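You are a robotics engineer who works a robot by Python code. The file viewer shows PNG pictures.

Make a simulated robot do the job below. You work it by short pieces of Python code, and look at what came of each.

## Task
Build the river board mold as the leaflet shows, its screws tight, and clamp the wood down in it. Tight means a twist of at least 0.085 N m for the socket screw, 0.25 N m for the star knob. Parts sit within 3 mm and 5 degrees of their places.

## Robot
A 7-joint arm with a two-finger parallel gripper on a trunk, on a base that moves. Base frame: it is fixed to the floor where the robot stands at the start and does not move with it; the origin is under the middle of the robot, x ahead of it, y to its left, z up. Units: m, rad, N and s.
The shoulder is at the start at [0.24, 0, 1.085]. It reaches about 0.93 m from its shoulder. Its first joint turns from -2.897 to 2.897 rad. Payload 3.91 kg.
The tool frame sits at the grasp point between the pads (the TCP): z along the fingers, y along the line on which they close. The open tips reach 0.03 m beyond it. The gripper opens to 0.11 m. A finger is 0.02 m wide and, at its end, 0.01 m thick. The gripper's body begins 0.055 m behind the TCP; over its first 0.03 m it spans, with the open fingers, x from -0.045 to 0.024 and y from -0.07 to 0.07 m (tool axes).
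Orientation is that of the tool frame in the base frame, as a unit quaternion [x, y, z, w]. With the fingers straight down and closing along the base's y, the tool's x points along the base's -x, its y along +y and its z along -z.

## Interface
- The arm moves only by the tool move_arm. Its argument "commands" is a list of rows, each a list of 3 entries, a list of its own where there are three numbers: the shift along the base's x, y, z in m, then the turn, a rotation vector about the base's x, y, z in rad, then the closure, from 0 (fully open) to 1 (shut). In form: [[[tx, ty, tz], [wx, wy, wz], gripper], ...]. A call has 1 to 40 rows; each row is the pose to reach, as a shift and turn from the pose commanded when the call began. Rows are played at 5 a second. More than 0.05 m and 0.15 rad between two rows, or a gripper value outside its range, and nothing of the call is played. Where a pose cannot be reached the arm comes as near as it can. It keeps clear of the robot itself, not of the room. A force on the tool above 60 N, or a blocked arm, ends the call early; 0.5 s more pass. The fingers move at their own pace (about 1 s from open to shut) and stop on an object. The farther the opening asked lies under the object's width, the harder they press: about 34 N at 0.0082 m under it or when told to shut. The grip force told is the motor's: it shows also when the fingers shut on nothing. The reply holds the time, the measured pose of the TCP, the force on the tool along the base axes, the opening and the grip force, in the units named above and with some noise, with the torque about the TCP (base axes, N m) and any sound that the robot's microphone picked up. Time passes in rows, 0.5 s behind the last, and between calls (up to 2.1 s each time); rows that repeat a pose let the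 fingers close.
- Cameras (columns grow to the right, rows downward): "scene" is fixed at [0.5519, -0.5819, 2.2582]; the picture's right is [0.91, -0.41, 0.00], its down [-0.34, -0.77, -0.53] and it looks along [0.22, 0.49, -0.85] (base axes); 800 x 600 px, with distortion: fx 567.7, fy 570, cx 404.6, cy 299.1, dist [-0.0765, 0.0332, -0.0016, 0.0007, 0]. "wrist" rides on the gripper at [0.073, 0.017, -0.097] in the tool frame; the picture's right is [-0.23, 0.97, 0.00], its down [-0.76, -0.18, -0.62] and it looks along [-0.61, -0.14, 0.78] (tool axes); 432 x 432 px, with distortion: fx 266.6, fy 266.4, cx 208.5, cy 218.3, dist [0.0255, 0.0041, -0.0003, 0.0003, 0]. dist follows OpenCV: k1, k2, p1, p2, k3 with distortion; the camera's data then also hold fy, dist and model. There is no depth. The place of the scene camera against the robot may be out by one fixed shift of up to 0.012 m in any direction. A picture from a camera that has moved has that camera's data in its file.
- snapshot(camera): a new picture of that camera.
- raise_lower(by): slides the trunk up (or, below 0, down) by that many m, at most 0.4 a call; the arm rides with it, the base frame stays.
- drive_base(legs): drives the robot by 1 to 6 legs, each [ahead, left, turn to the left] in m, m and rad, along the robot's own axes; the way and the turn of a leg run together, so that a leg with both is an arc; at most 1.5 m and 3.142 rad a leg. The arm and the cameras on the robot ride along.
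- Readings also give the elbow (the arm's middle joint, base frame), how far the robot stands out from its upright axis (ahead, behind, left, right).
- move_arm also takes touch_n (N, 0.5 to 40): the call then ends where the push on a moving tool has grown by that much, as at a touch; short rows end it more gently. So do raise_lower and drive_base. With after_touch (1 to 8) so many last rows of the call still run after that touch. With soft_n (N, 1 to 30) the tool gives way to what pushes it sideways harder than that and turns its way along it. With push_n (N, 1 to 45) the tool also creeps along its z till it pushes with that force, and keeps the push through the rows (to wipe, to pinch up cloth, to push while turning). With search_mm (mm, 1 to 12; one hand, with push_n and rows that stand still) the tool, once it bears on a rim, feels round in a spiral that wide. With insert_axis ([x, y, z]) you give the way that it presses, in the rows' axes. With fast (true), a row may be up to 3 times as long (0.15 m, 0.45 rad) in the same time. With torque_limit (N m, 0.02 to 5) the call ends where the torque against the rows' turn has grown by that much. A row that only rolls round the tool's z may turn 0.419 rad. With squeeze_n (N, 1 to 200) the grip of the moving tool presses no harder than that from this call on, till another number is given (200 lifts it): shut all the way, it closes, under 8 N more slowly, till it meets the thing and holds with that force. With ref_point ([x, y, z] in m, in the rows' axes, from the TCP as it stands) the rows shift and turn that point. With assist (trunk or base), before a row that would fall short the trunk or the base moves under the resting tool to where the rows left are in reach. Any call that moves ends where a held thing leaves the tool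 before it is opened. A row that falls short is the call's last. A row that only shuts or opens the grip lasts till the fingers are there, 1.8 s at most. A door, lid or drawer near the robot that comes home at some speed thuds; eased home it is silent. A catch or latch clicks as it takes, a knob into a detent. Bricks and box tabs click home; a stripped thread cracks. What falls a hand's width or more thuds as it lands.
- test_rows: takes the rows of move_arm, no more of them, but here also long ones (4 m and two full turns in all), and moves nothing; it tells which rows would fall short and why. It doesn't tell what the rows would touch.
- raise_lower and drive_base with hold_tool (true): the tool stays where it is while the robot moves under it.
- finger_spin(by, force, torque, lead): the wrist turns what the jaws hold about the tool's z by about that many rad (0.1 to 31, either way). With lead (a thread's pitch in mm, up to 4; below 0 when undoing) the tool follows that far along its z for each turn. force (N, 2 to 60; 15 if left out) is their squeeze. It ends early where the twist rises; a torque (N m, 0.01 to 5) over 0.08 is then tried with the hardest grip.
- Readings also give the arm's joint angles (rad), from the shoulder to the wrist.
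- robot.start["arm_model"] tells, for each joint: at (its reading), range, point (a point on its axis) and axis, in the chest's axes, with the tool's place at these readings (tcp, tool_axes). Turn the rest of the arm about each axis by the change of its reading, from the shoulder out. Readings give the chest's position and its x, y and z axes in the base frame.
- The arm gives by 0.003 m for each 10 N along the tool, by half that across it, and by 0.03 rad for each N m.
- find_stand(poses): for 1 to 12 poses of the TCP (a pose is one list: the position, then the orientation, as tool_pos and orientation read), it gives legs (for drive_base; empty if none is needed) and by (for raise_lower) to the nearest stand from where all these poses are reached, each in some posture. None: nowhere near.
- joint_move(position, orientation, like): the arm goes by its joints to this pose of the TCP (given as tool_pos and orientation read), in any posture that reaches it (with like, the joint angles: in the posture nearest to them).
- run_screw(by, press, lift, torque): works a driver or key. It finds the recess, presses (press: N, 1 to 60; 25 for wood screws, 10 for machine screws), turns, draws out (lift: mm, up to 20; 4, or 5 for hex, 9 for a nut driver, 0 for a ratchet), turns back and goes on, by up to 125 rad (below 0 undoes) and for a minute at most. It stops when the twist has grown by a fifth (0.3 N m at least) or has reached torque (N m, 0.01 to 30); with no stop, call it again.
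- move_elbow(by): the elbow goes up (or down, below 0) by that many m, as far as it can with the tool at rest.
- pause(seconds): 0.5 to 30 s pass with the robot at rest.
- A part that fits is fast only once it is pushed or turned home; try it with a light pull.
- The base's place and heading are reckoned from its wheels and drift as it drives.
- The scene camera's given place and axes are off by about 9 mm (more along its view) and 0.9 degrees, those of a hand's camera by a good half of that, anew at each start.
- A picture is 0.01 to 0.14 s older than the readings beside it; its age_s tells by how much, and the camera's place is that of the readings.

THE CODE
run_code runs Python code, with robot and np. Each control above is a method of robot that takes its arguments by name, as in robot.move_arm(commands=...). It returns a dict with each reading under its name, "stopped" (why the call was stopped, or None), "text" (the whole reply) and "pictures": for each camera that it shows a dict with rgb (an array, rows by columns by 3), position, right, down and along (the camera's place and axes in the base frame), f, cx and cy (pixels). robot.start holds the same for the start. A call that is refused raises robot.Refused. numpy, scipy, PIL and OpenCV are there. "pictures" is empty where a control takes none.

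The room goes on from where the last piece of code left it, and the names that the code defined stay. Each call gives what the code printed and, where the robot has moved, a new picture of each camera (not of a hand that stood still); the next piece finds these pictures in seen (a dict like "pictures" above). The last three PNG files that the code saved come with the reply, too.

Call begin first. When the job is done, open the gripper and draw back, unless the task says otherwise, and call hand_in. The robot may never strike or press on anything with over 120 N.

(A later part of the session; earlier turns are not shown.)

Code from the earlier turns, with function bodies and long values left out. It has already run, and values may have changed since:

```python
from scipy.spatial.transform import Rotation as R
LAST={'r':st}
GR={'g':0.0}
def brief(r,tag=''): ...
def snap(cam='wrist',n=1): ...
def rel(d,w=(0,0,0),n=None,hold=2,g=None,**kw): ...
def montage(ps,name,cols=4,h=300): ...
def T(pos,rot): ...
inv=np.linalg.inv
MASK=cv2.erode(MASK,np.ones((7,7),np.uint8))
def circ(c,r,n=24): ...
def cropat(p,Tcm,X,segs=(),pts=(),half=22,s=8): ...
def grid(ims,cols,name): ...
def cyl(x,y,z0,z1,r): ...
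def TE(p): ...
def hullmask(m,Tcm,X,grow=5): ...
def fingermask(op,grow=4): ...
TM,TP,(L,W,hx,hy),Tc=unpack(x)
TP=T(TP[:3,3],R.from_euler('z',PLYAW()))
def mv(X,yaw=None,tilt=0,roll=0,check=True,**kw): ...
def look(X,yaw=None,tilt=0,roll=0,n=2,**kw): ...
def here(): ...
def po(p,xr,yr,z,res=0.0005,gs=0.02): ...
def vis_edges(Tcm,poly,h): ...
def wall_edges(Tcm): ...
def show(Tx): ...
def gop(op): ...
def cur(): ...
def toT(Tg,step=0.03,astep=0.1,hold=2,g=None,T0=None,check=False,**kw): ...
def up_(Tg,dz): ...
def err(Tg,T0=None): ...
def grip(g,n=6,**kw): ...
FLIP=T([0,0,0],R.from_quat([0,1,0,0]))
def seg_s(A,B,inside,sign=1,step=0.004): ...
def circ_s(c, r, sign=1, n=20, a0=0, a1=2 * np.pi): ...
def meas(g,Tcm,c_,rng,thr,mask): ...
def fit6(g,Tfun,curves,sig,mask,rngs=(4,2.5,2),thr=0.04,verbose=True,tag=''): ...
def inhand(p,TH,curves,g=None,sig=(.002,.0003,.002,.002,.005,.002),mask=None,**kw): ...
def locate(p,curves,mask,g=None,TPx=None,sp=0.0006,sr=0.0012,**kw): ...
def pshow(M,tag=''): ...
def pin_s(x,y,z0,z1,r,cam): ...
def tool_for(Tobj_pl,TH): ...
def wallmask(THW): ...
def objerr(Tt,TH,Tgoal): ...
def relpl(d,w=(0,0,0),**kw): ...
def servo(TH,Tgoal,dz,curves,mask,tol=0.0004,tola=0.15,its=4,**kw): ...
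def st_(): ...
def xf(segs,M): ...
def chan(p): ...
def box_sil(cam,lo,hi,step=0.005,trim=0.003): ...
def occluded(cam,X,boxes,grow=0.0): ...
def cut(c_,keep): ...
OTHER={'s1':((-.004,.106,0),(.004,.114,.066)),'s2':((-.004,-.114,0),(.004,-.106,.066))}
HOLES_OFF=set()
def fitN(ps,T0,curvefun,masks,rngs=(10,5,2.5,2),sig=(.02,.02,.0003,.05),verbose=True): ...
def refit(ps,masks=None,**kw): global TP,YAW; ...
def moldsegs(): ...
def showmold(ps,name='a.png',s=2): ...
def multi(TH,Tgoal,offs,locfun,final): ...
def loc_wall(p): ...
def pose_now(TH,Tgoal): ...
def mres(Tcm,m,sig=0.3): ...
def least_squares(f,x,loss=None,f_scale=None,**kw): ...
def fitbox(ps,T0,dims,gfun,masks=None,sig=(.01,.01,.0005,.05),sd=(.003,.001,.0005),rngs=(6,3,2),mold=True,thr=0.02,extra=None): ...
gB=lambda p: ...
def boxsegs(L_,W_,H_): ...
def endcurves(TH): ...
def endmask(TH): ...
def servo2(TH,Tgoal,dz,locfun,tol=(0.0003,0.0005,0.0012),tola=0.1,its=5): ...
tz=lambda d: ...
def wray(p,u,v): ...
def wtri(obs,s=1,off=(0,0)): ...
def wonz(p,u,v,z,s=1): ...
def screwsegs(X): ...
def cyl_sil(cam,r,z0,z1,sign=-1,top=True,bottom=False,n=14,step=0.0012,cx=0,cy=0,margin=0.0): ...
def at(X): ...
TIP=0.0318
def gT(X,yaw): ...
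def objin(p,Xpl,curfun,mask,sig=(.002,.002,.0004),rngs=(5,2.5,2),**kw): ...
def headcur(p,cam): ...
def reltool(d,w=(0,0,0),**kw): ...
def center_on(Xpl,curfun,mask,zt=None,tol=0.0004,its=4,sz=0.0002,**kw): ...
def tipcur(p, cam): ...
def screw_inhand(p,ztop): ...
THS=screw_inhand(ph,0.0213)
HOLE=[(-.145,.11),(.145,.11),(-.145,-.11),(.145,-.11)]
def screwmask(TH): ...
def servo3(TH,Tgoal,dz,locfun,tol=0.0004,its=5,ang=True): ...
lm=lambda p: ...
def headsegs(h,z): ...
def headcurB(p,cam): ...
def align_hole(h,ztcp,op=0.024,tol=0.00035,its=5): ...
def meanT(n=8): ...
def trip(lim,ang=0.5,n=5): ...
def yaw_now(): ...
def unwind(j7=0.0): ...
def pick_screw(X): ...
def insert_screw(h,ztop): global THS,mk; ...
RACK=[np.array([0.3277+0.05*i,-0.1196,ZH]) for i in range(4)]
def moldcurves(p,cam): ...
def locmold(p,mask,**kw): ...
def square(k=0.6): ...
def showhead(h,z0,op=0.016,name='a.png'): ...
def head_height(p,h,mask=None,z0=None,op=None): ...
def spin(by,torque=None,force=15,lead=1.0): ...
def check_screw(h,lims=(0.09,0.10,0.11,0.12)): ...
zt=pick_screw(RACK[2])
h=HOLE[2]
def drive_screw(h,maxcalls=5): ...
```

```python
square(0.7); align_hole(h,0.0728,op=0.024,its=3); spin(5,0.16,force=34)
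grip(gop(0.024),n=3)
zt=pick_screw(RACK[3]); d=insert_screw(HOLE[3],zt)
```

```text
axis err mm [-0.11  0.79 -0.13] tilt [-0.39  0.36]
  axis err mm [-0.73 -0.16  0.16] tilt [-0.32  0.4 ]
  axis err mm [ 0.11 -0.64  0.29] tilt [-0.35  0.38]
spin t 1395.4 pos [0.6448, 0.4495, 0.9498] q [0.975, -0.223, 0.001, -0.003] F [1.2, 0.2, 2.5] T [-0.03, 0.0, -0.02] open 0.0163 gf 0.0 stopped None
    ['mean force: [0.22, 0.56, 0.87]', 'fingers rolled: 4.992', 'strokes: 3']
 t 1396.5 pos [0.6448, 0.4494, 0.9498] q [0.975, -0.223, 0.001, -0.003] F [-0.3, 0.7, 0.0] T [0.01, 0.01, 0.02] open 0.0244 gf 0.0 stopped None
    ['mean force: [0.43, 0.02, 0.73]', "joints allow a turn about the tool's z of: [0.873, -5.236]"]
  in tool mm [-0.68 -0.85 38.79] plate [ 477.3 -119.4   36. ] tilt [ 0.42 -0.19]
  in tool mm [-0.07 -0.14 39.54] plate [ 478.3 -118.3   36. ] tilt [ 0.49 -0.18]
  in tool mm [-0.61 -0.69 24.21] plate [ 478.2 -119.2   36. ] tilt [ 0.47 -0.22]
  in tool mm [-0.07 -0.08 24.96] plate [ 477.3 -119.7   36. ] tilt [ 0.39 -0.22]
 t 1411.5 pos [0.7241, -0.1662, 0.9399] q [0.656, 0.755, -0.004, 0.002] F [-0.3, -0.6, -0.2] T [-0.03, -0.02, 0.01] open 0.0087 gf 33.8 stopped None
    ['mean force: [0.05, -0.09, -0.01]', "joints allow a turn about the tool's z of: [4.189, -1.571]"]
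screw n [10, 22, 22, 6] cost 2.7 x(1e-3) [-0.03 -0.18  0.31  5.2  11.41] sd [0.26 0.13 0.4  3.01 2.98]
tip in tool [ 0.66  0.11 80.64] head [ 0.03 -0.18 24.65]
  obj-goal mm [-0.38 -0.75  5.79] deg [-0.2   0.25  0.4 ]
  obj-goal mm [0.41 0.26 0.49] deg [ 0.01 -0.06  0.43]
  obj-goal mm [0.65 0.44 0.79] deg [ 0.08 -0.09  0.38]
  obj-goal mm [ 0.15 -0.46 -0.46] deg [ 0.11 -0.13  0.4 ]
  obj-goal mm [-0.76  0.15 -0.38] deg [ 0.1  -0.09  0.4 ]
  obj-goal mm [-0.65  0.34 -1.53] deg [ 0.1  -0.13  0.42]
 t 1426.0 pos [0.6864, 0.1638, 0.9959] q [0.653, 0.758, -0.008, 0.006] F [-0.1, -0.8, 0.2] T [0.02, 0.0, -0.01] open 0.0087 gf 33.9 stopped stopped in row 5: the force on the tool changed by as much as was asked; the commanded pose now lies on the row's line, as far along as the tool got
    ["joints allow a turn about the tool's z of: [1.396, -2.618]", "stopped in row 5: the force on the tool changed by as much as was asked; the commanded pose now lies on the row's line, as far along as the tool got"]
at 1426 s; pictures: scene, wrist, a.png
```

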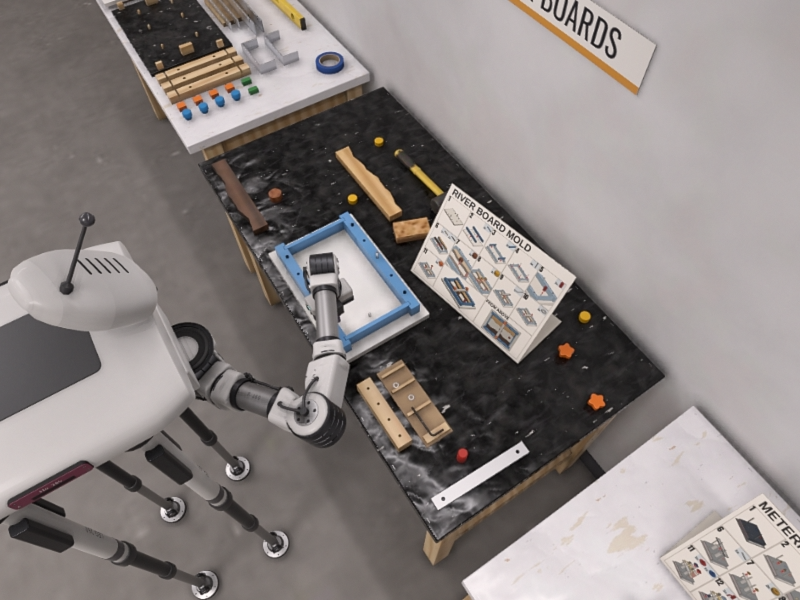

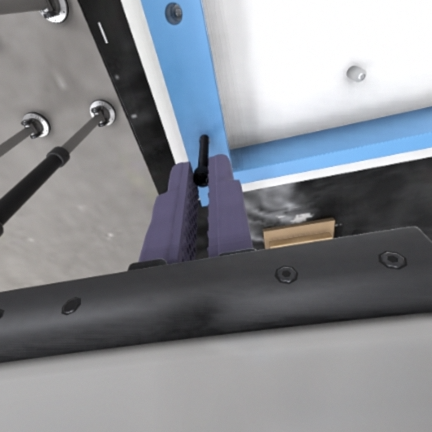

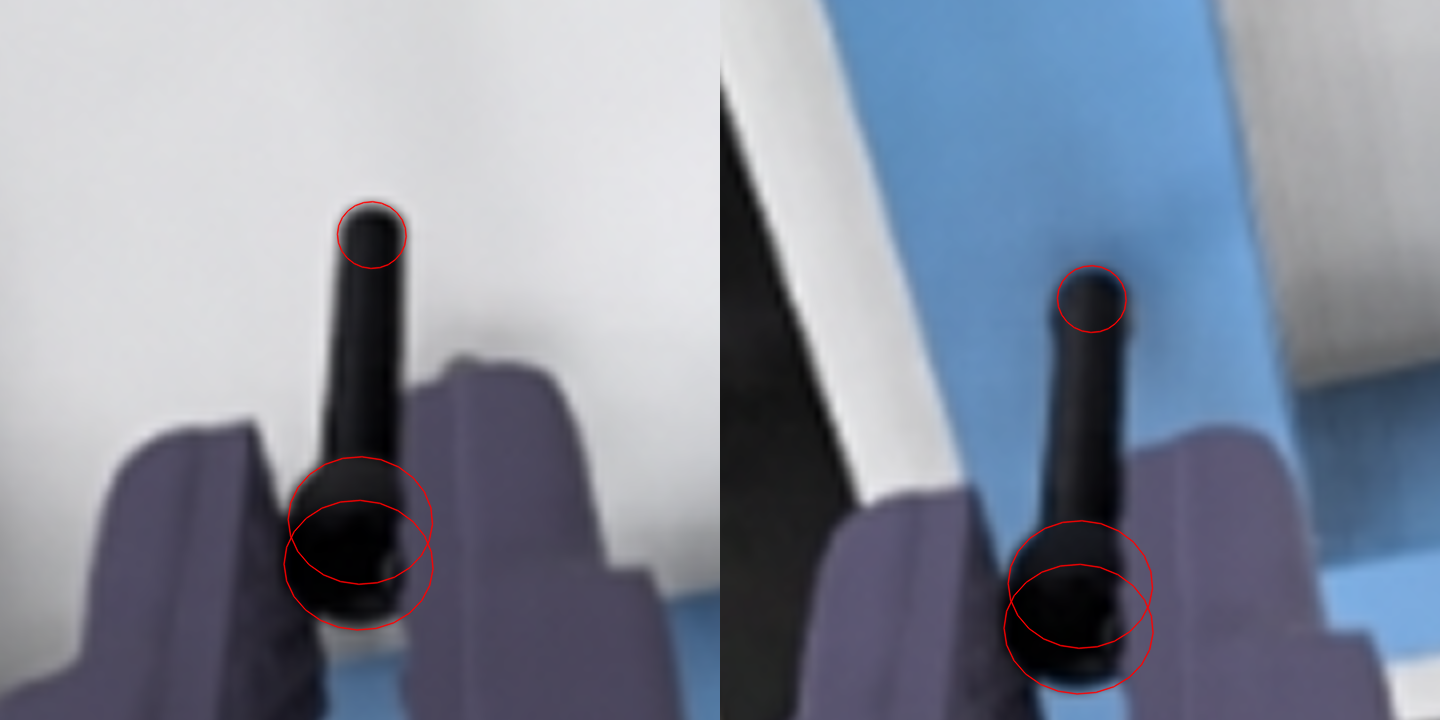

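```python
h=HOLE[3]; Tgoal=T([*h,0.04],R.identity())
relpl((0.0005,-0.0002,0.003),hold=2)
p,Tt=servo3(THS,Tgoal,0.0015,lm,tol=0.00035,ang=False)
r=relpl((0,0,-0.011),n=8,hold=0,touch_n=3); brief(r)
p=snap(n=2);Tt=lm(p);d,w=objerr(Tt,THS,Tgoal)
if not r['stopped']:
    r=relpl((-0.5*d[0],-0.5*d[1],-0.036-d[2]),n=10,hold=1,touch_n=4)
    p=snap(n=2);Tt=lm(p);d,w=objerr(Tt,THS,Tgoal)
    r=relpl((-0.5*d[0],-0.5*d[1],-0.0465-d[2]),n=10,hold=2,touch_n=4); brief(r)
    p=snap(n=2);Tt=lm(p);d,w=objerr(Tt,THS,Tgoal)
```

```text
obj-goal mm [ 0.31 -0.39  0.13] deg [ 0.12 -0.15  0.4 ]
  obj-goal mm [-0.62  0.37 -0.1 ] deg [ 0.08 -0.13  0.42]
  obj-goal mm [ 0.33 -0.21  0.04] deg [ 0.09 -0.15  0.38]
  obj-goal mm [ 0.27 -0.25 -0.12] deg [ 0.09 -0.15  0.39]
  obj-goal mm [-0.    1.25 -0.05] deg [ 0.17 -0.08  0.44]
 t 1430.9 pos [0.6868, 0.1636, 0.9967] q [0.653, 0.758, -0.008, 0.006] F [0.3, -0.6, 1.4] T [0.0, 0.05, 0.03] open 0.0087 gf 34.2 stopped stopped in row 4: the force on the tool changed by as much as was asked; the commanded pose now lies on the row's line, as far along as the tool got
    ["joints allow a turn about the tool's z of: [1.396, -2.618]", "stopped in row 4: the force on the tool changed by as much as was asked; the commanded pose now lies on the row's line, as far along as the tool got"]
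  obj-goal mm [-0.28  0.89 -1.49] deg [ 0.11 -0.07  0.4 ]
at 1431 s; pictures: scene, wrist
```

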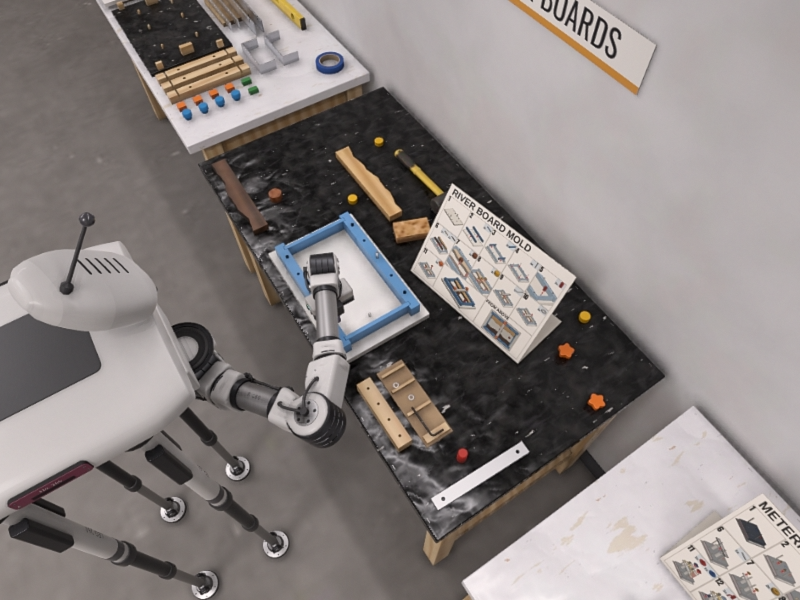

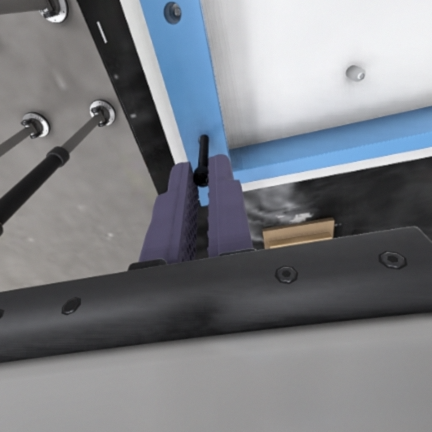

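```python
relpl((0.0002,-0.0008,0.0008),hold=2); p=snap(n=2);Tt=lm(p);d,w=objerr(Tt,THS,Tgoal)
r=relpl((0,0,-0.009),n=8,hold=0,touch_n=3); brief(r)
p=snap(n=2);Tt=lm(p);d,w=objerr(Tt,THS,Tgoal)
if not r['stopped']:
    r=relpl((-0.5*d[0],-0.5*d[1],-0.036-d[2]),n=10,hold=1,touch_n=4)
    p=snap(n=2);Tt=lm(p);d,w=objerr(Tt,THS,Tgoal)
    r=relpl((-0.5*d[0],-0.5*d[1],-0.0465-d[2]),n=10,hold=2,touch_n=4); brief(r)
    p=snap(n=2);Tt=lm(p);d,w=objerr(Tt,THS,Tgoal)
```

```text
obj-goal mm [ 0.05 -0.63 -0.55] deg [ 0.1  -0.12  0.36]
 t 1433.5 pos [0.6867, 0.162, 0.9868] q [0.653, 0.758, -0.008, 0.006] F [-0.8, 0.4, 0.3] T [0.0, -0.03, 0.04] open 0.0087 gf 33.9 stopped None
    ["joints allow a turn about the tool's z of: [1.571, -2.618]"]
  obj-goal mm [ 0.34 -0.69 -9.57] deg [ 0.12 -0.1   0.39]
  obj-goal mm [  0.2    0.59 -35.38] deg [ 0.12 -0.19  0.41]
 t 1438.6 pos [0.688, 0.1627, 0.951] q [0.653, 0.757, -0.007, 0.006] F [1.2, -0.5, -1.5] T [-0.04, -0.04, -0.02] open 0.0083 gf 33.8 stopped stopped in row 11: the force on the tool changed by as much as was asked; the commanded pose now lies on the row's line, as far along as the tool got
    ["joints allow a turn about the tool's z of: [3.491, -2.618]", "stopped in row 11: the force on the tool changed by as much as was asked; the commanded pose now lies on the row's line, as far along as the tool got"]
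  obj-goal mm [  0.16   0.87 -46.59] deg [ 0.12 -0.08  0.42]
at 1439 s; pictures: scene, wrist
```

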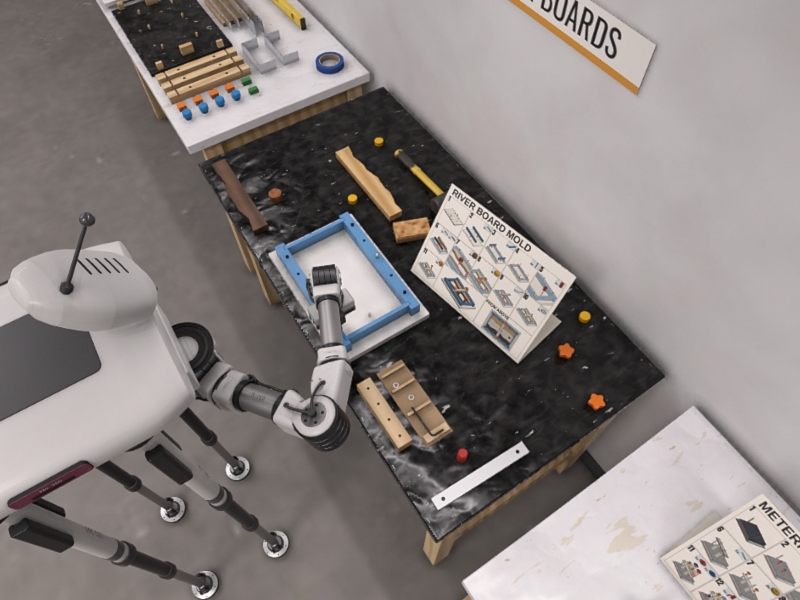

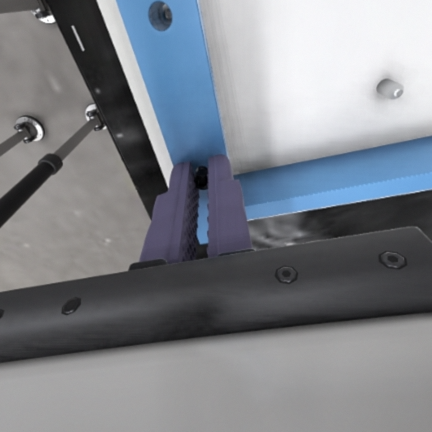

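```python
HOLES_OFF.add((.145,-1.0))
grip(gop(0.018),n=4); square(0.7)
align_hole(h,0.0502-0.0052+TIP,op=0.018,its=3)
grip(1.0,n=4)
for lim in (0.04,0.03,0.02): print('running',lim,trip(lim,0.6,6))
grip(gop(0.018),n=3)
for k in range(3):
    z,Tt=showhead(h,None)
    square(0.6); align_hole(h,max(z-0.0052,0.0408)+TIP,op=0.016,its=3)
    r=spin(31 if k==0 else 12,0.16)
    if r['stopped']: break
showhead(h,None)
```

```text
t 1439.8 pos [0.688, 0.1626, 0.951] q [0.653, 0.757, -0.007, 0.006] F [-1.1, 0.0, 0.0] T [0.01, -0.02, -0.01] open 0.0183 gf 0.2 stopped None
    ['mean force: [0.13, -0.08, 0.15]', "joints allow a turn about the tool's z of: [3.491, -2.618]"]
  axis err mm [ 0.31  0.83 -2.74] tilt [0.3  0.17]
  axis err mm [-1.09  0.41  0.31] tilt [0.4  0.16]
  axis err mm [ 0.1  -0.49  0.34] tilt [0.35 0.12]
 t 1443.2 pos [0.6879, 0.162, 0.9522] q [0.653, 0.758, -0.001, 0.003] F [3.5, -0.3, 0.2] T [-0.02, -0.07, 0.02] open 0.0084 gf 33.8 stopped None
    ['mean force: [2.21, -0.15, 0.07]', "joints allow a turn about the tool's z of: [3.491, -2.618]"]
running 0.04 ('-', 0.0)
running 0.03 ('-', -0.02)
running 0.02 ('-', -0.02)
 t 1449.4 pos [0.6867, 0.1627, 0.9533] q [0.999, -0.042, 0.0, -0.001] F [0.0, -0.1, -0.4] T [0.04, 0.0, -0.02] open 0.0186 gf 0.0 stopped None
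    ['mean force: [0.12, 0.0, -0.06]', "joints allow a turn about the tool's z of: [1.745, -4.363]"]
head z 48.8
tool [ 145.65 -109.42   74.46] [-179.64    0.11   77.  ]
  axis err mm [ 1.32 -0.11  0.14] tilt [-0.32 -0.1 ]
  axis err mm [-0.1  -0.34  0.04] tilt [-0.33 -0.02]
  axis err mm [-0.09 -0.31  0.04] tilt [-0.34 -0.03]
spin t 1522.5 pos [0.6878, 0.1623, 0.9503] q [0.735, -0.678, -0.002, 0.002] F [0.9, 0.2, 0.5] T [-0.01, -0.01, -0.02] open 0.0163 gf 0.0 stopped None
    ['mean force: [-0.18, 0.24, -0.27]', 'fingers rolled: 20.246', 'strokes: 7']
head z 46.4
tool [ 146.34 -109.11   71.4 ] [179.34  -0.02  -3.52]
  axis err mm [ 1.32  0.56 -1.64] tilt [-0.02 -0.66]
  axis err mm [-0.21  0.32 -0.58] tilt [ 0.06 -0.62]
  axis err mm [-0.07  0.3   0.42] tilt [-0.   -0.61]
spin t 1571.7 pos [0.688, 0.1629, 0.9509] q [0.896, -0.443, -0.002, -0.001] F [0.5, -0.2, -0.6] T [0.0, 0.0, 0.0] open 0.0158 gf 0.0 stopped None
    ['mean force: [0.07, 0.62, -0.48]', 'fingers rolled: 12.008', 'strokes: 5']
head z 45.3
tool [ 145.6  -109.4    72.65] [-179.95    0.27   28.88]
  axis err mm [0.51 0.53 0.07] tilt [-0.28 -0.07]
  axis err mm [0.47 0.56 0.04] tilt [-0.29 -0.11]
  axis err mm [-0.09 -0.35  0.13] tilt [-0.32 -0.13]
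spin t 1620.1 pos [0.6852, 0.164, 0.9505] q [0.996, -0.093, 0.0, -0.002] F [-0.2, 0.7, -0.5] T [0.04, 0.01, 0.04] open 0.0368 gf 0.1 stopped it turns too hard, or the strokes slip, at about 0.11 N m
    ['mean force: [-0.02, -0.1, 0.21]', 'fingers rolled: 5.236', 'strokes: 5', 'stopped: it turns too hard, or the strokes slip, at about 0.11 N m']
head z 44.2
tool [ 145.39 -110.05   72.22] [-179.59    0.06   70.96]
at 1620 s; pictures: scene, wrist, a.png
```

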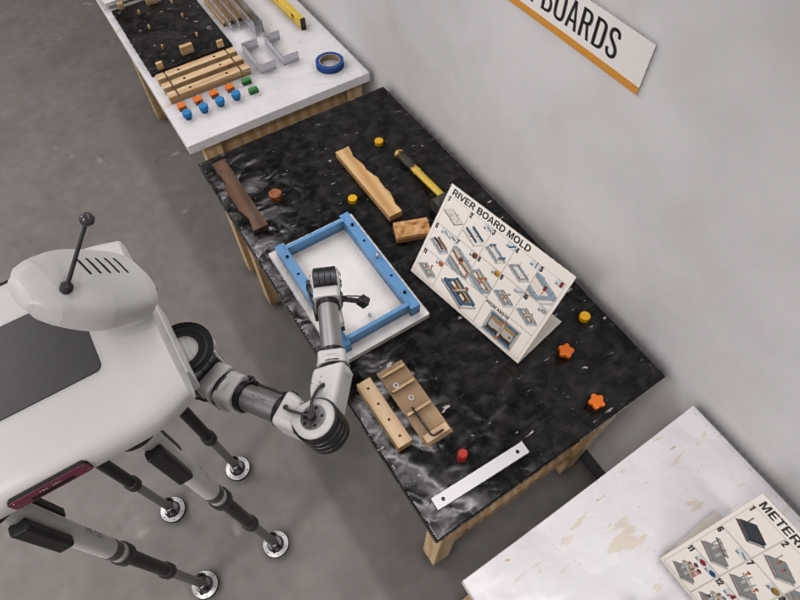

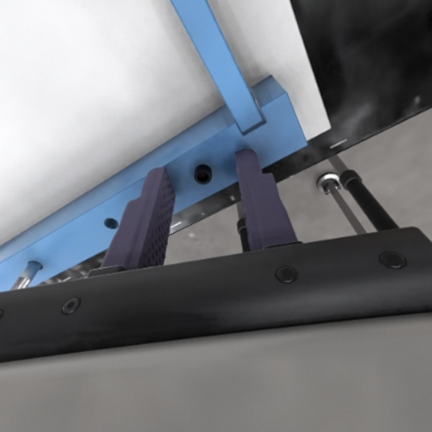

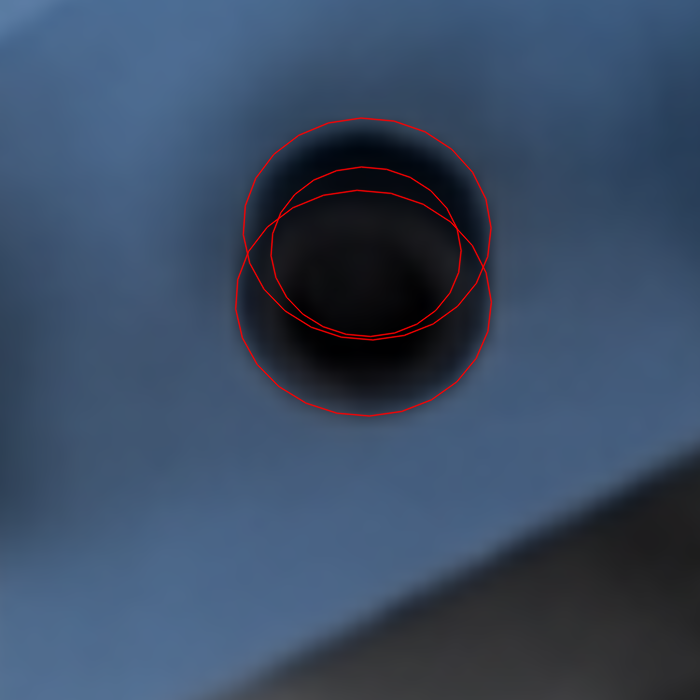

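```python
def check_screw(h,lims=(0.10,0.11,0.12,0.13,0.14)):
    res=[]
    import io,contextlib
    for lim in lims:
        GR['g']=gop(0.018); rel((0,0,0),hold=3)
        if LAST['r']['joint angles'][6]>1.0: rel((0,0,0),(0,0,2.0),n=5,hold=2)
        with contextlib.redirect_stdout(io.StringIO()): square(0.5); p,Tt=align_hole(h,0.0729,op=0.018,its=3,tol=0.0006)
        GR['g']=1.0; r=rel((0,0,0),hold=4); f0=r['mean force']
        r=rel((0,0,0),(0,0,-0.8),n=10,hold=0,torque_limit=lim); res.append((lim,bool(r['stopped']),round(Tt[2,3]*1000,1),f0[2]))
        if 'sound' in r['text'] or 'crack' in r['text']: print(r['text'])
    GR['g']=gop(0.024); rel((0,0,0),hold=4); print(h,res); return res
def goto_screw(h):
    X=here(); mv((X[0],X[1],0.125)); unwind(-0.6); mv((h[0],h[1],0.125),-np.pi/2,g=gop(0.024)); mv((h[0],h[1],0.085),-np.pi/2,hold=2)
    align_hole(h,0.0729,op=0.024,its=2)
check_screw(HOLE[3])
for k in (2,0,1):
    goto_screw(HOLE[k]); check_screw(HOLE[k])
X=here(); mv((X[0],X[1],0.16)); unwind(-0.6)
```

```text
(0.145, -0.11) [(0.1, True, np.float64(72.9), 0.33), (0.11, True, np.float64(73.3), 0.68), (0.12, True, np.float64(72.8), 0.17), (0.13, False, np.float64(72.8), -0.21), (0.14, False, np.float64(73.1), 0.05)]
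  axis err mm [-2.33 -0.48 13.91] tilt [-0.05 -0.1 ]
  axis err mm [-0.09 -0.19  0.31] tilt [-0.16 -0.16]
(-0.145, -0.11) [(0.1, True, np.float64(73.3), 0.07), (0.11, False, np.float64(73.0), 0.07), (0.12, True, np.float64(73.0), 0.46), (0.13, False, np.float64(73.4), 0.03), (0.14, True, np.float64(73.3), 3.23)]
  axis err mm [-0.82  0.24 13.75] tilt [-0.01  0.44]
  axis err mm [-0.47 -0.78 -0.68] tilt [-0.07  0.37]
(-0.145, 0.11) [(0.1, True, np.float64(73.6), 0.12), (0.11, True, np.float64(72.5), 0.13), (0.12, True, np.float64(73.4), 0.51), (0.13, False, np.float64(72.7), 0.01), (0.14, False, np.float64(73.2), -0.27)]
  axis err mm [-1.1  -1.68 13.08] tilt [-0.08  0.08]
  axis err mm [0.5  0.89 0.37] tilt [-0.1  0.2]
(0.145, 0.11) [(0.1, True, np.float64(72.8), -0.04), (0.11, False, np.float64(72.6), 0.23), (0.12, True, np.float64(72.6), 0.03), (0.13, False, np.float64(72.9), -0.01), (0.14, False, np.float64(72.7), 0.62)]
at 1788 s; pictures: scene, wrist
```

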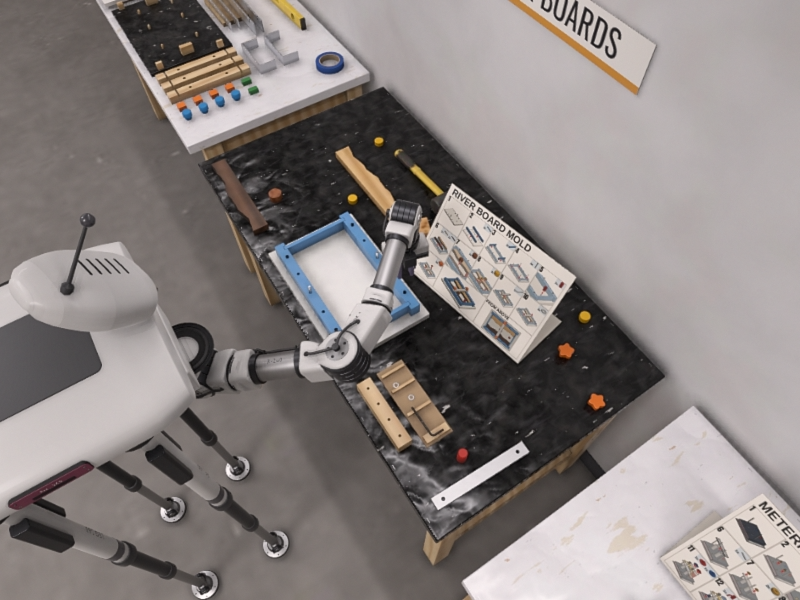

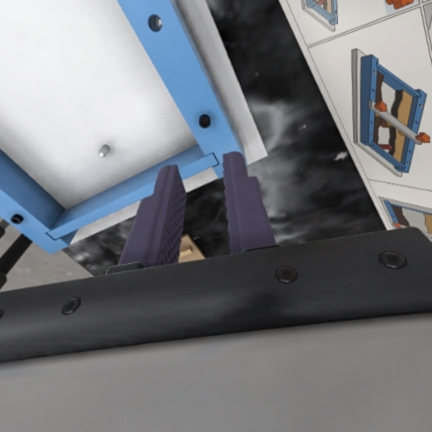

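```python
mv((0.35,0.0,0.16),-np.pi/2,g=0.0)
v1=look((0.59,-0.03,0.11),-np.pi/2); v2=look((0.6,-0.01,0.11),-np.pi); v3=look((0.58,-0.02,0.11),-4.5)
grid([po(p,(0.53,0.69),(-0.09,0.05),0.02,res=0.0003,gs=0.01) for p in (v1,v2,v3)],3,'a.png'); montage([v1,v2,v3],'b.png',3)
```

```text
at 1801 s; pictures: scene, wrist, a.png, b.png
```

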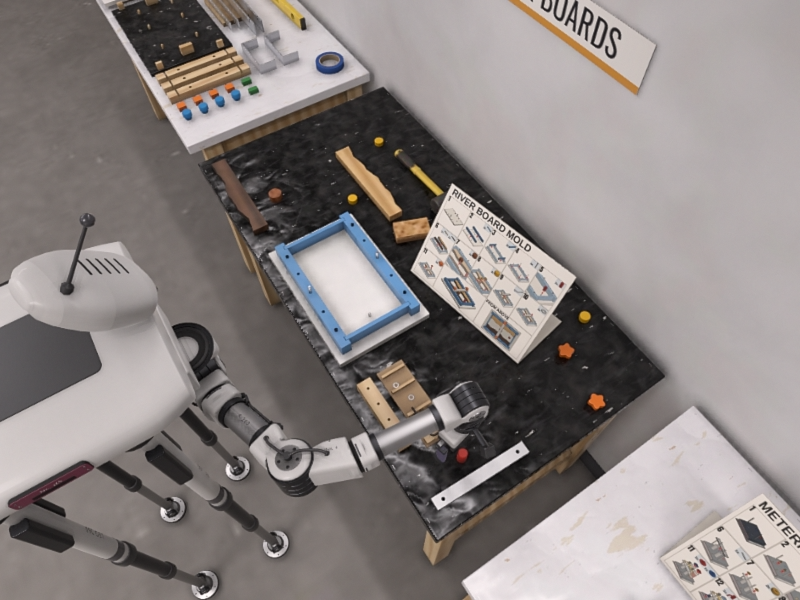

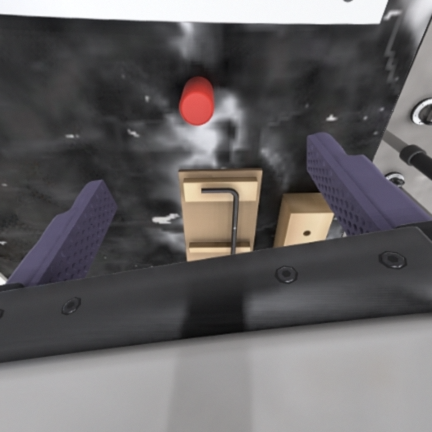

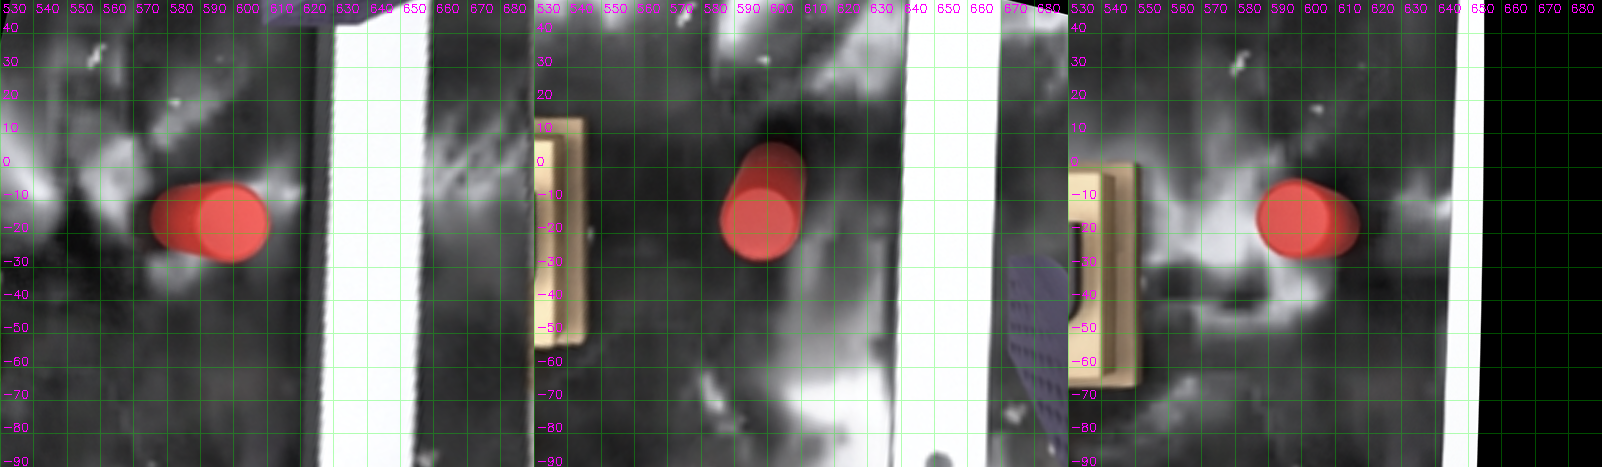

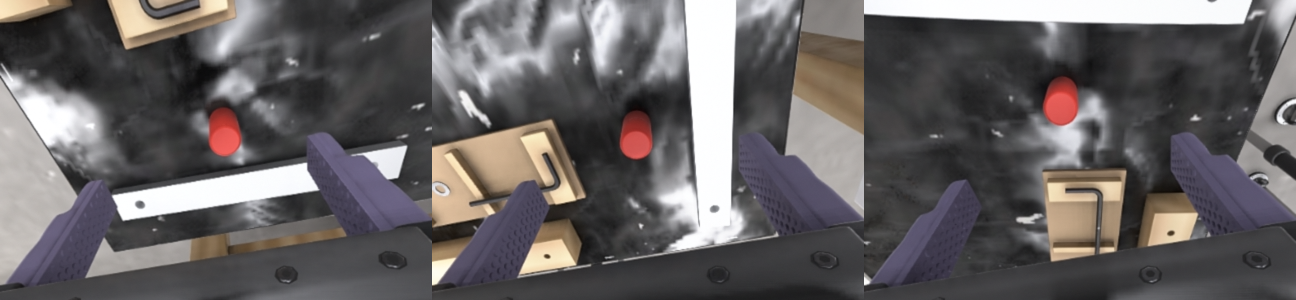

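```python
def gR(p): im=p['rgb'].astype(float)/255; return im[...,0]-im[...,2]
def fitcyl(ps,X,r,zb,gfun,masks=None,sr=0.002,sz=0.004,rngs=(7,4,2),thr=0.02,cham=0.0005):
    n=len(ps);TTs=[inv(TP)@TE(p) for p in ps];x=np.zeros(4+3*n);X=np.array(X,float);masks=masks or [MASK]*n
    Ci=lambda x,i:inv(TTs[i]@T(x[4+3*i:7+3*i],R.identity())@TM)
    for rng in rngs:
        c=X+x[:3];rr=r+x[3];ms=[]
        for i,p in enumerate(ps):
            Tc=Ci(x,i);cam=inv(Tc)[:3,3]
            cs=cyl_sil(cam,rr,zb+cham,c[2]-cham,1,True,True,n=20,step=0.002,cx=c[0],cy=c[1],margin=0.05)
            l=[m for m in (meas(gfun(p),Tc,c_,rng,thr,masks[i]) for c_ in cs) if len(m)]
            for m in l: m[:,:2]=(m[:,:2]-c[:2])/rr; m[:,2]=(m[:,2]-zb)/(c[2]-zb)
            ms.append(l)
        def rs(x):
            c=X+x[:3];rr=r+x[3];out=[x[:4]/np.array([.01,.01,sz,sr]),x[4:]/0.0006]
            for i in range(n):
                for m in ms[i]: out.append(mres(Ci(x,i),np.hstack([c[:2]+m[:,:2]*rr,zb+m[:,2:3]*(c[2]-zb),m[:,3:]])))
            return np.concatenate(out)
        s=least_squares(rs,x,x_scale=0.001,max_nfev=30);x=s.x
    print('fitcyl n',[sum(map(len,m)) for m in ms],'cost',round(s.cost,1),'top',((X+x[:3])*1000).round(2),'diam',round((r+x[3])*2000,2))
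    return X+x[:3],r+x[3]
XR,rR=fitcyl([v1,v2,v3],(0.598,-0.016,0.022),0.012,-0.02,gR)
def cylcur(r,hgt,gfun,thr=0.02):
    def f(p,cam):
        cs=cyl_sil(cam,r,-hgt+0.0005,-0.0005,1,True,True,n=20,step=0.002,margin=0.05)
        for c_ in cs: c_['g']=gfun(p);c_['thr']=thr
        return cs
    return f
redcur=cylcur(rR,XR[2]+0.02,gR)
Tg=gT((XR[0],XR[1],XR[2]-0.022+TIP),-np.pi/2)
mv((XR[0],XR[1],0.11),-np.pi); toT(up_(Tg,0.032),g=gop(0.05),hold=4,check=True)
p,To=center_on(XR,redcur,fingermask(0.05,2),its=2,tol=0.0006)
relpl((0,0,-(To[2,3]-(TIP-0.022))),n=8,hold=2,touch_n=5)
p,To=center_on(XR,redcur,fingermask(0.05,2),its=2,tol=0.0007)
grip(1.0,n=6); pg=snap(n=2)
relpl((0,0,0.02),n=4,hold=0); relpl((0,0,0.09),hold=3); ph=snap(n=3)
THR=To.copy(); THR[1,3]=0; THR[:3,:3]=FLIP[:3,:3]
RS=cyl(0,0,-(XR[2]+0.02),0,rR)
grid([cropat(q,inv(TM)@THR,(0,0,-0.02),RS,half=60,s=6) for q in (pg,ph)],2,'a.png')
```

```text
fitcyl n [80, 80, 80] cost 9.6 top [598.11 -15.87  21.38] diam 23.71
  in tool mm [-0.4   0.31 40.79] plate [597.7 -15.9  21.1] tilt [-0.3   0.02]
  in tool mm [-0.74 -0.08 10.48] plate [597.7 -16.5  21.2] tilt [-0.23  0.04]
  in tool mm [-0.7  -0.11 10.83] plate [597.7 -16.5  21.2] tilt [-0.19  0.07]
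 t 1812.8 pos [0.8441, -0.2709, 0.911] q [0.656, 0.755, 0.002, -0.002] F [-0.1, 0.6, 0.0] T [-0.04, -0.01, -0.01] open 0.0223 gf 34.0 stopped None
    ['mean force: [0.0, 0.08, -0.03]', "joints allow a turn about the tool's z of: [4.712, -1.222]"]
at 1815 s; pictures: scene, wrist, a.png
```

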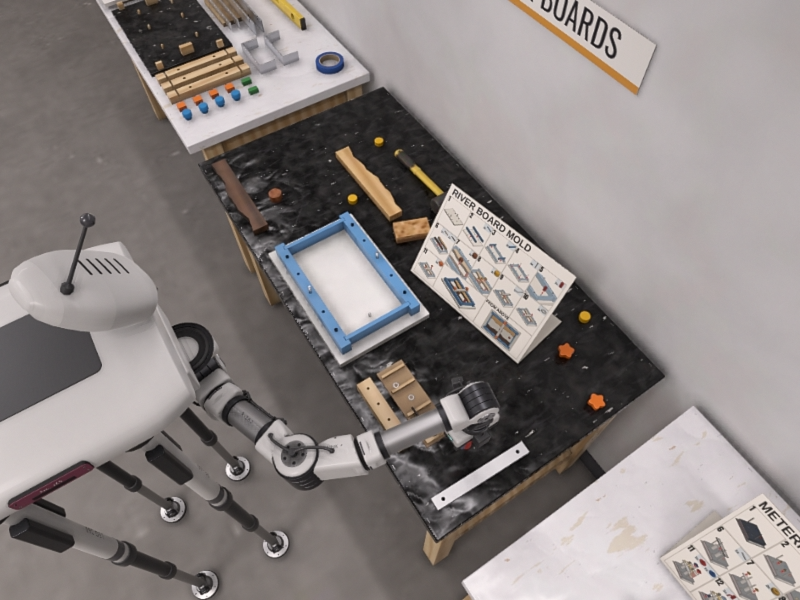

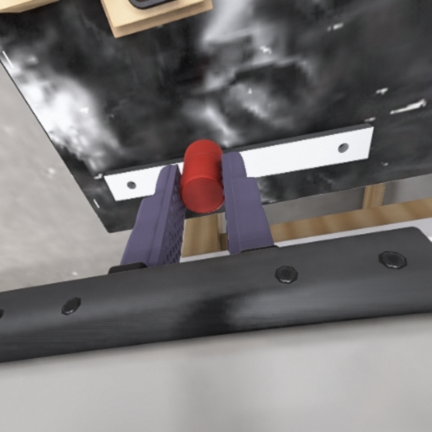

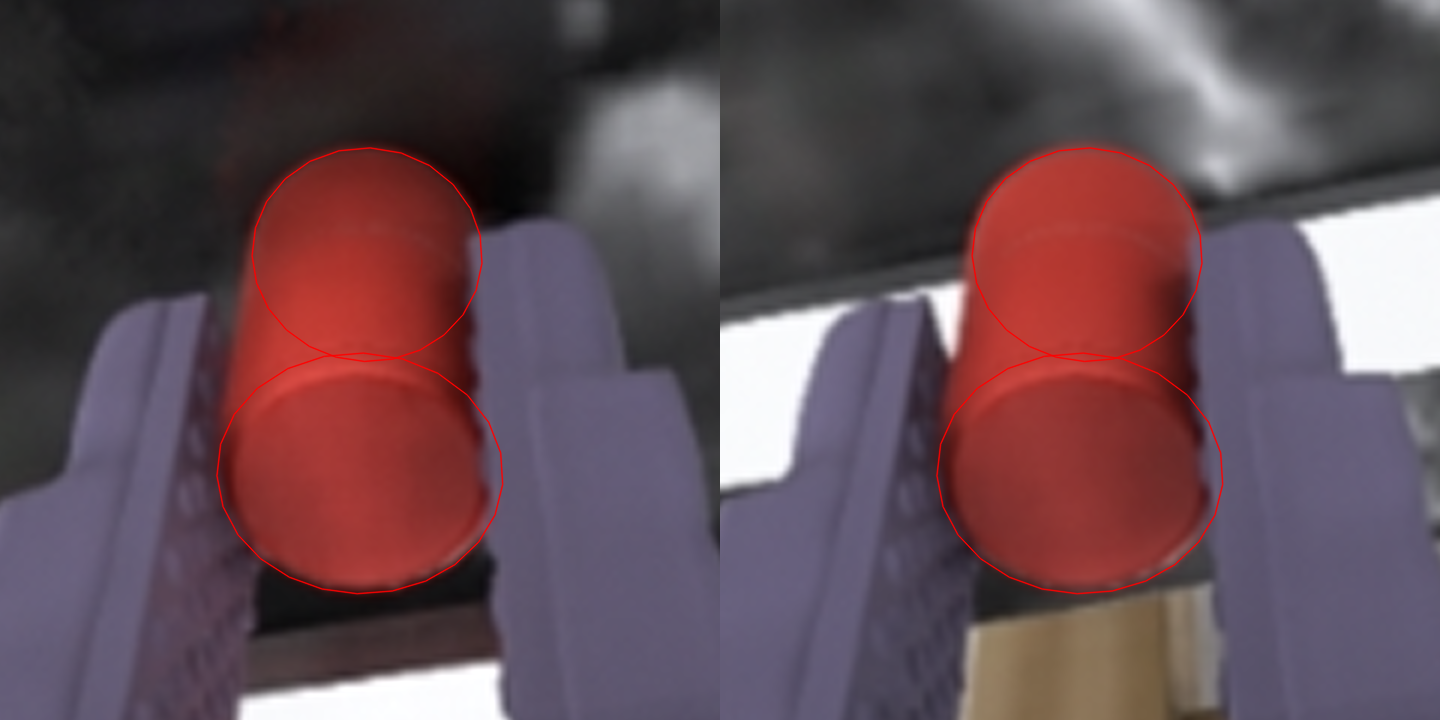

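```python
HR=XR[2]+0.02
TRG=T([0.135,0,HR],R.identity())
mk=hullmask(fingermask(0.023,3),inv(TM)@THR,np.vstack(RS),4)
mv((0.35,0,0.14),-np.pi/2); mv((0.135,0.03,0.125),-np.pi/2,hold=3)
p=snap(n=2); Tt=lm(p); im0=cropat(p,inv(Tt@TM),(0.135,0,0.008),cyl(.135,0,0,.013,.004)+[circ((.135,0,.018),.002)],half=20,s=15)
toT(up_(tool_for(TRG,THR),0.05),hold=1); toT(up_(tool_for(TRG,THR),0.025),hold=3)
p,Tt=servo3(THR,TRG,0.022,lm,tol=0.0005,its=4)
r=relpl((0,0,-0.028),n=16,hold=0,touch_n=6); brief(r)
p=snap(n=2);Tt=lm(p);d,w=objerr(Tt,THR,TRG)
grid([im0,cropat(p,inv(Tt@TM),(0.135,0,0.02),xf(RS,TRG),half=60,s=5)],2,'a.png')
```

```text
obj-goal mm [-0.39 -2.64  2.68] deg [-0.31 -0.   -0.07]
  obj-goal mm [0.   0.87 0.27] deg [ 0.27  0.09 -0.01]
  obj-goal mm [-0.12  0.87  0.26] deg [ 0.06 -0.05 -0.04]
  obj-goal mm [-0.68 -0.03 -0.82] deg [ 0.07  0.03 -0.08]
 t 1826.2 pos [0.7951, 0.1892, 0.9445] q [0.655, 0.756, 0.001, -0.001] F [-0.2, -1.1, -0.2] T [-0.08, 0.02, 0.01] open 0.0223 gf 34.0 stopped stopped in row 8: the force on the tool changed by as much as was asked; the commanded pose now lies on the row's line, as far along as the tool got
    ["joints allow a turn about the tool's z of: [3.665, -2.443]", "stopped in row 8: the force on the tool changed by as much as was asked; the commanded pose now lies on the row's line, as far along as the tool got"]
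  obj-goal mm [-0.02 -0.08 11.62] deg [-0.07 -0.04 -0.13]
at 1826 s; pictures: scene, wrist, a.png
```

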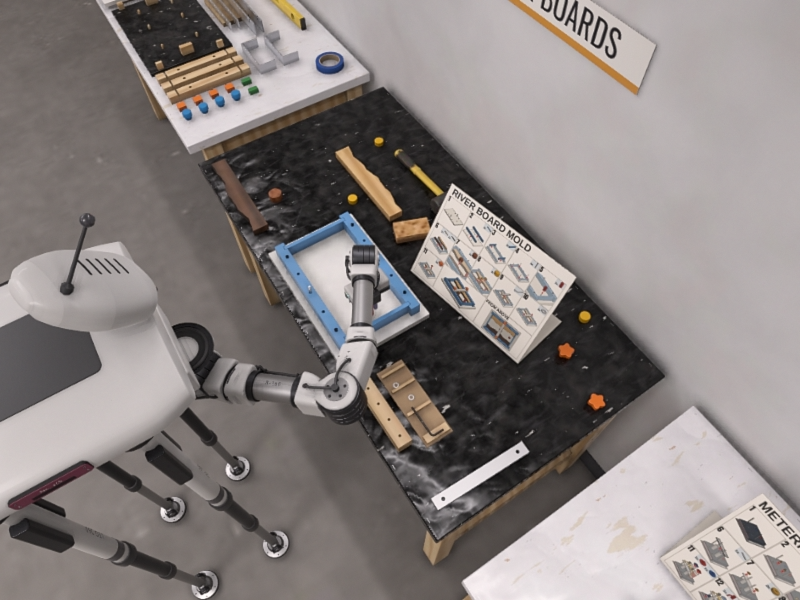

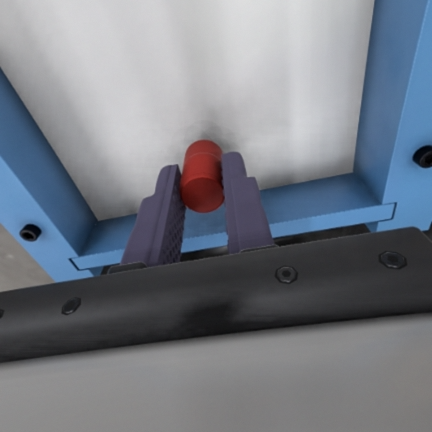

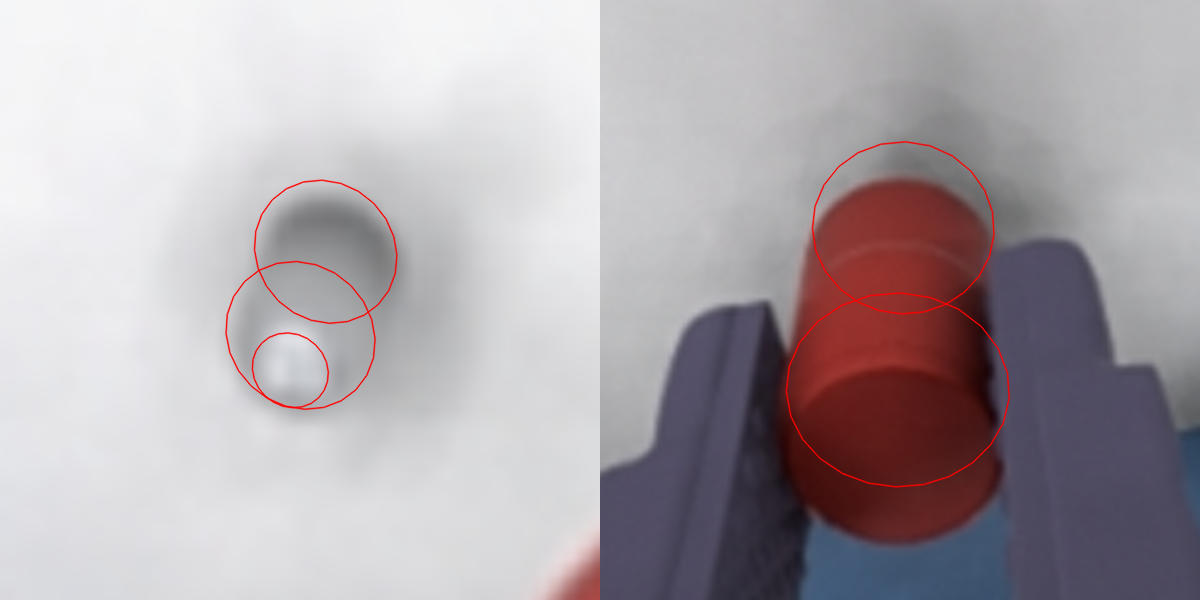

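```python
TRG=T([0.136,0,HR],R.identity())
relpl((0.001,0,0.001),hold=2); p=snap(n=2);Tt=lm(p);d,w=objerr(Tt,THR,TRG)
r=relpl((0,0,-0.018),n=14,hold=0,touch_n=8); brief(r)
p=snap(n=2);Tt=lm(p);d,w=objerr(Tt,THR,TRG)
```

```text
obj-goal mm [-1.18 -0.03 12.51] deg [-0.11  0.03 -0.09]
 t 1830.3 pos [0.7949, 0.1882, 0.9299] q [0.655, 0.756, 0.001, -0.001] F [-1.1, -0.9, 0.5] T [0.0, 0.03, -0.01] open 0.0223 gf 34.1 stopped stopped in row 14: the force on the tool changed by as much as was asked; the commanded pose now lies on the row's line, as far along as the tool got
    ["joints allow a turn about the tool's z of: [3.665, -2.443]", 'heard: snap', "stopped in row 14: the force on the tool changed by as much as was asked; the commanded pose now lies on the row's line, as far along as the tool got"]
  obj-goal mm [-0.02 -0.14 -1.8 ] deg [-0.07  0.08 -0.11]
at 1830 s; pictures: scene, wrist
```

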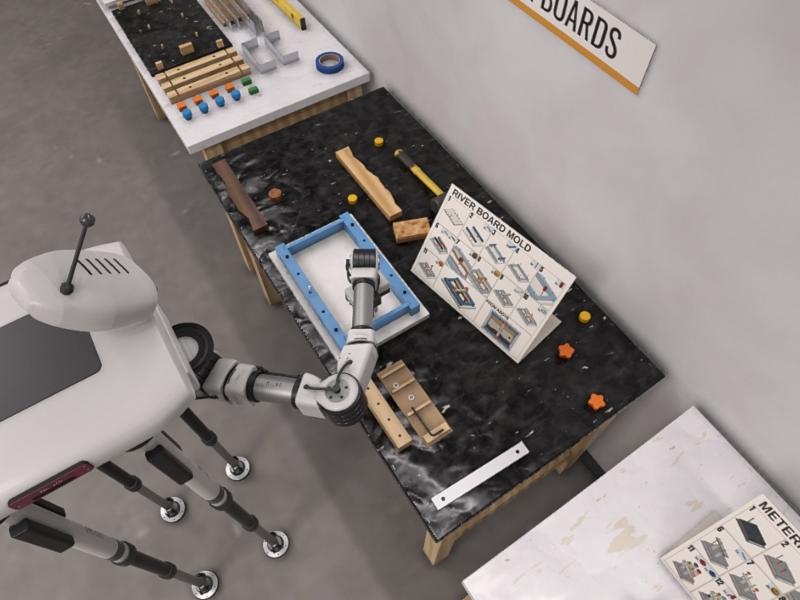

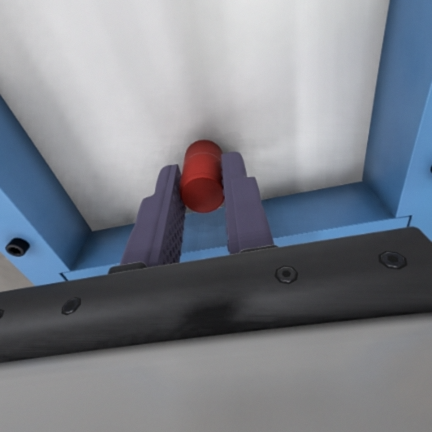

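```python
r=relpl((0,0,-0.003),n=3,hold=3); brief(r)
r=relpl((0,0,0.004),n=4,hold=3); brief(r)
r=relpl((0,0,-0.002),n=2,hold=2); brief(r)
grip(gop(0.05),n=5); relpl((0,0,0.06)); grip(0,n=3)
a=look((0.135,0,0.11),-np.pi/2); b=look((0.135,0,0.11),-np.pi); c=look((0.135,0,0.11),0.0)
for p in (a,b,c): p['Tt']=TP@locmold(p,MASK,verbose=False)
_TE=TE
def TE(p): return p['Tt'] if 'Tt' in p and p.get('useTt') else _TE(p)
for p in (a,b,c): p['useTt']=True
X_,r_=fitcyl([a,b,c],(0.136,0,0.041),0.012,0.0,gR)
grid([cropat(p,inv(p['Tt']@TM)@TP,(0.136,0,0.02),cyl(X_[0],X_[1],0,X_[2],r_),half=40,s=6) for p in (a,b,c)],3,'a.png')
OTHER['red']=((.124,-.012,0),(.148,.012,.042))
```

```text
t 1831.5 pos [0.795, 0.1882, 0.9299] q [0.655, 0.756, 0.001, -0.001] F [-0.9, -3.1, 7.8] T [-0.03, 0.1, -0.02] open 0.0223 gf 34.1 stopped None
    ['mean force: [-1.32, -3.74, 7.03]', "joints allow a turn about the tool's z of: [3.665, -2.443]"]
 t 1833.0 pos [0.795, 0.1882, 0.9299] q [0.655, 0.756, 0.001, -0.001] F [-1.8, -2.9, -2.2] T [0.02, 0.03, 0.03] open 0.0223 gf 33.7 stopped None
    ['mean force: [-1.32, -2.6, -1.66]', "joints allow a turn about the tool's z of: [3.665, -2.443]"]
 t 1833.9 pos [0.795, 0.1882, 0.9299] q [0.655, 0.756, 0.001, -0.001] F [-0.7, -3.1, 3.1] T [-0.05, 0.06, -0.02] open 0.0223 gf 34.1 stopped None
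    ['mean force: [-1.22, -3.14, 2.56]', "joints allow a turn about the tool's z of: [3.665, -2.443]"]
 t 1836.1 pos [0.7949, 0.188, 0.9299] q [0.655, 0.756, 0.001, -0.001] F [-0.3, 0.3, -0.4] T [0.01, 0.0, -0.01] open 0.0505 gf 0.1 stopped None
    ['mean force: [0.03, -0.15, -0.19]', "joints allow a turn about the tool's z of: [3.665, -2.443]"]
 t 1838.8 pos [0.795, 0.189, 0.9892] q [0.655, 0.756, 0.001, -0.001] F [-0.7, 0.7, -0.4] T [-0.02, 0.03, 0.02] open 0.1101 gf 0.1 stopped None
    ['mean force: [0.17, -0.25, 0.14]', "joints allow a turn about the tool's z of: [3.665, -2.443]"]
fitcyl n [80, 80, 80] cost 13.3 top [135.65  -0.09  41.01] diam 23.0
at 1851 s; pictures: scene, wrist, a.png
```

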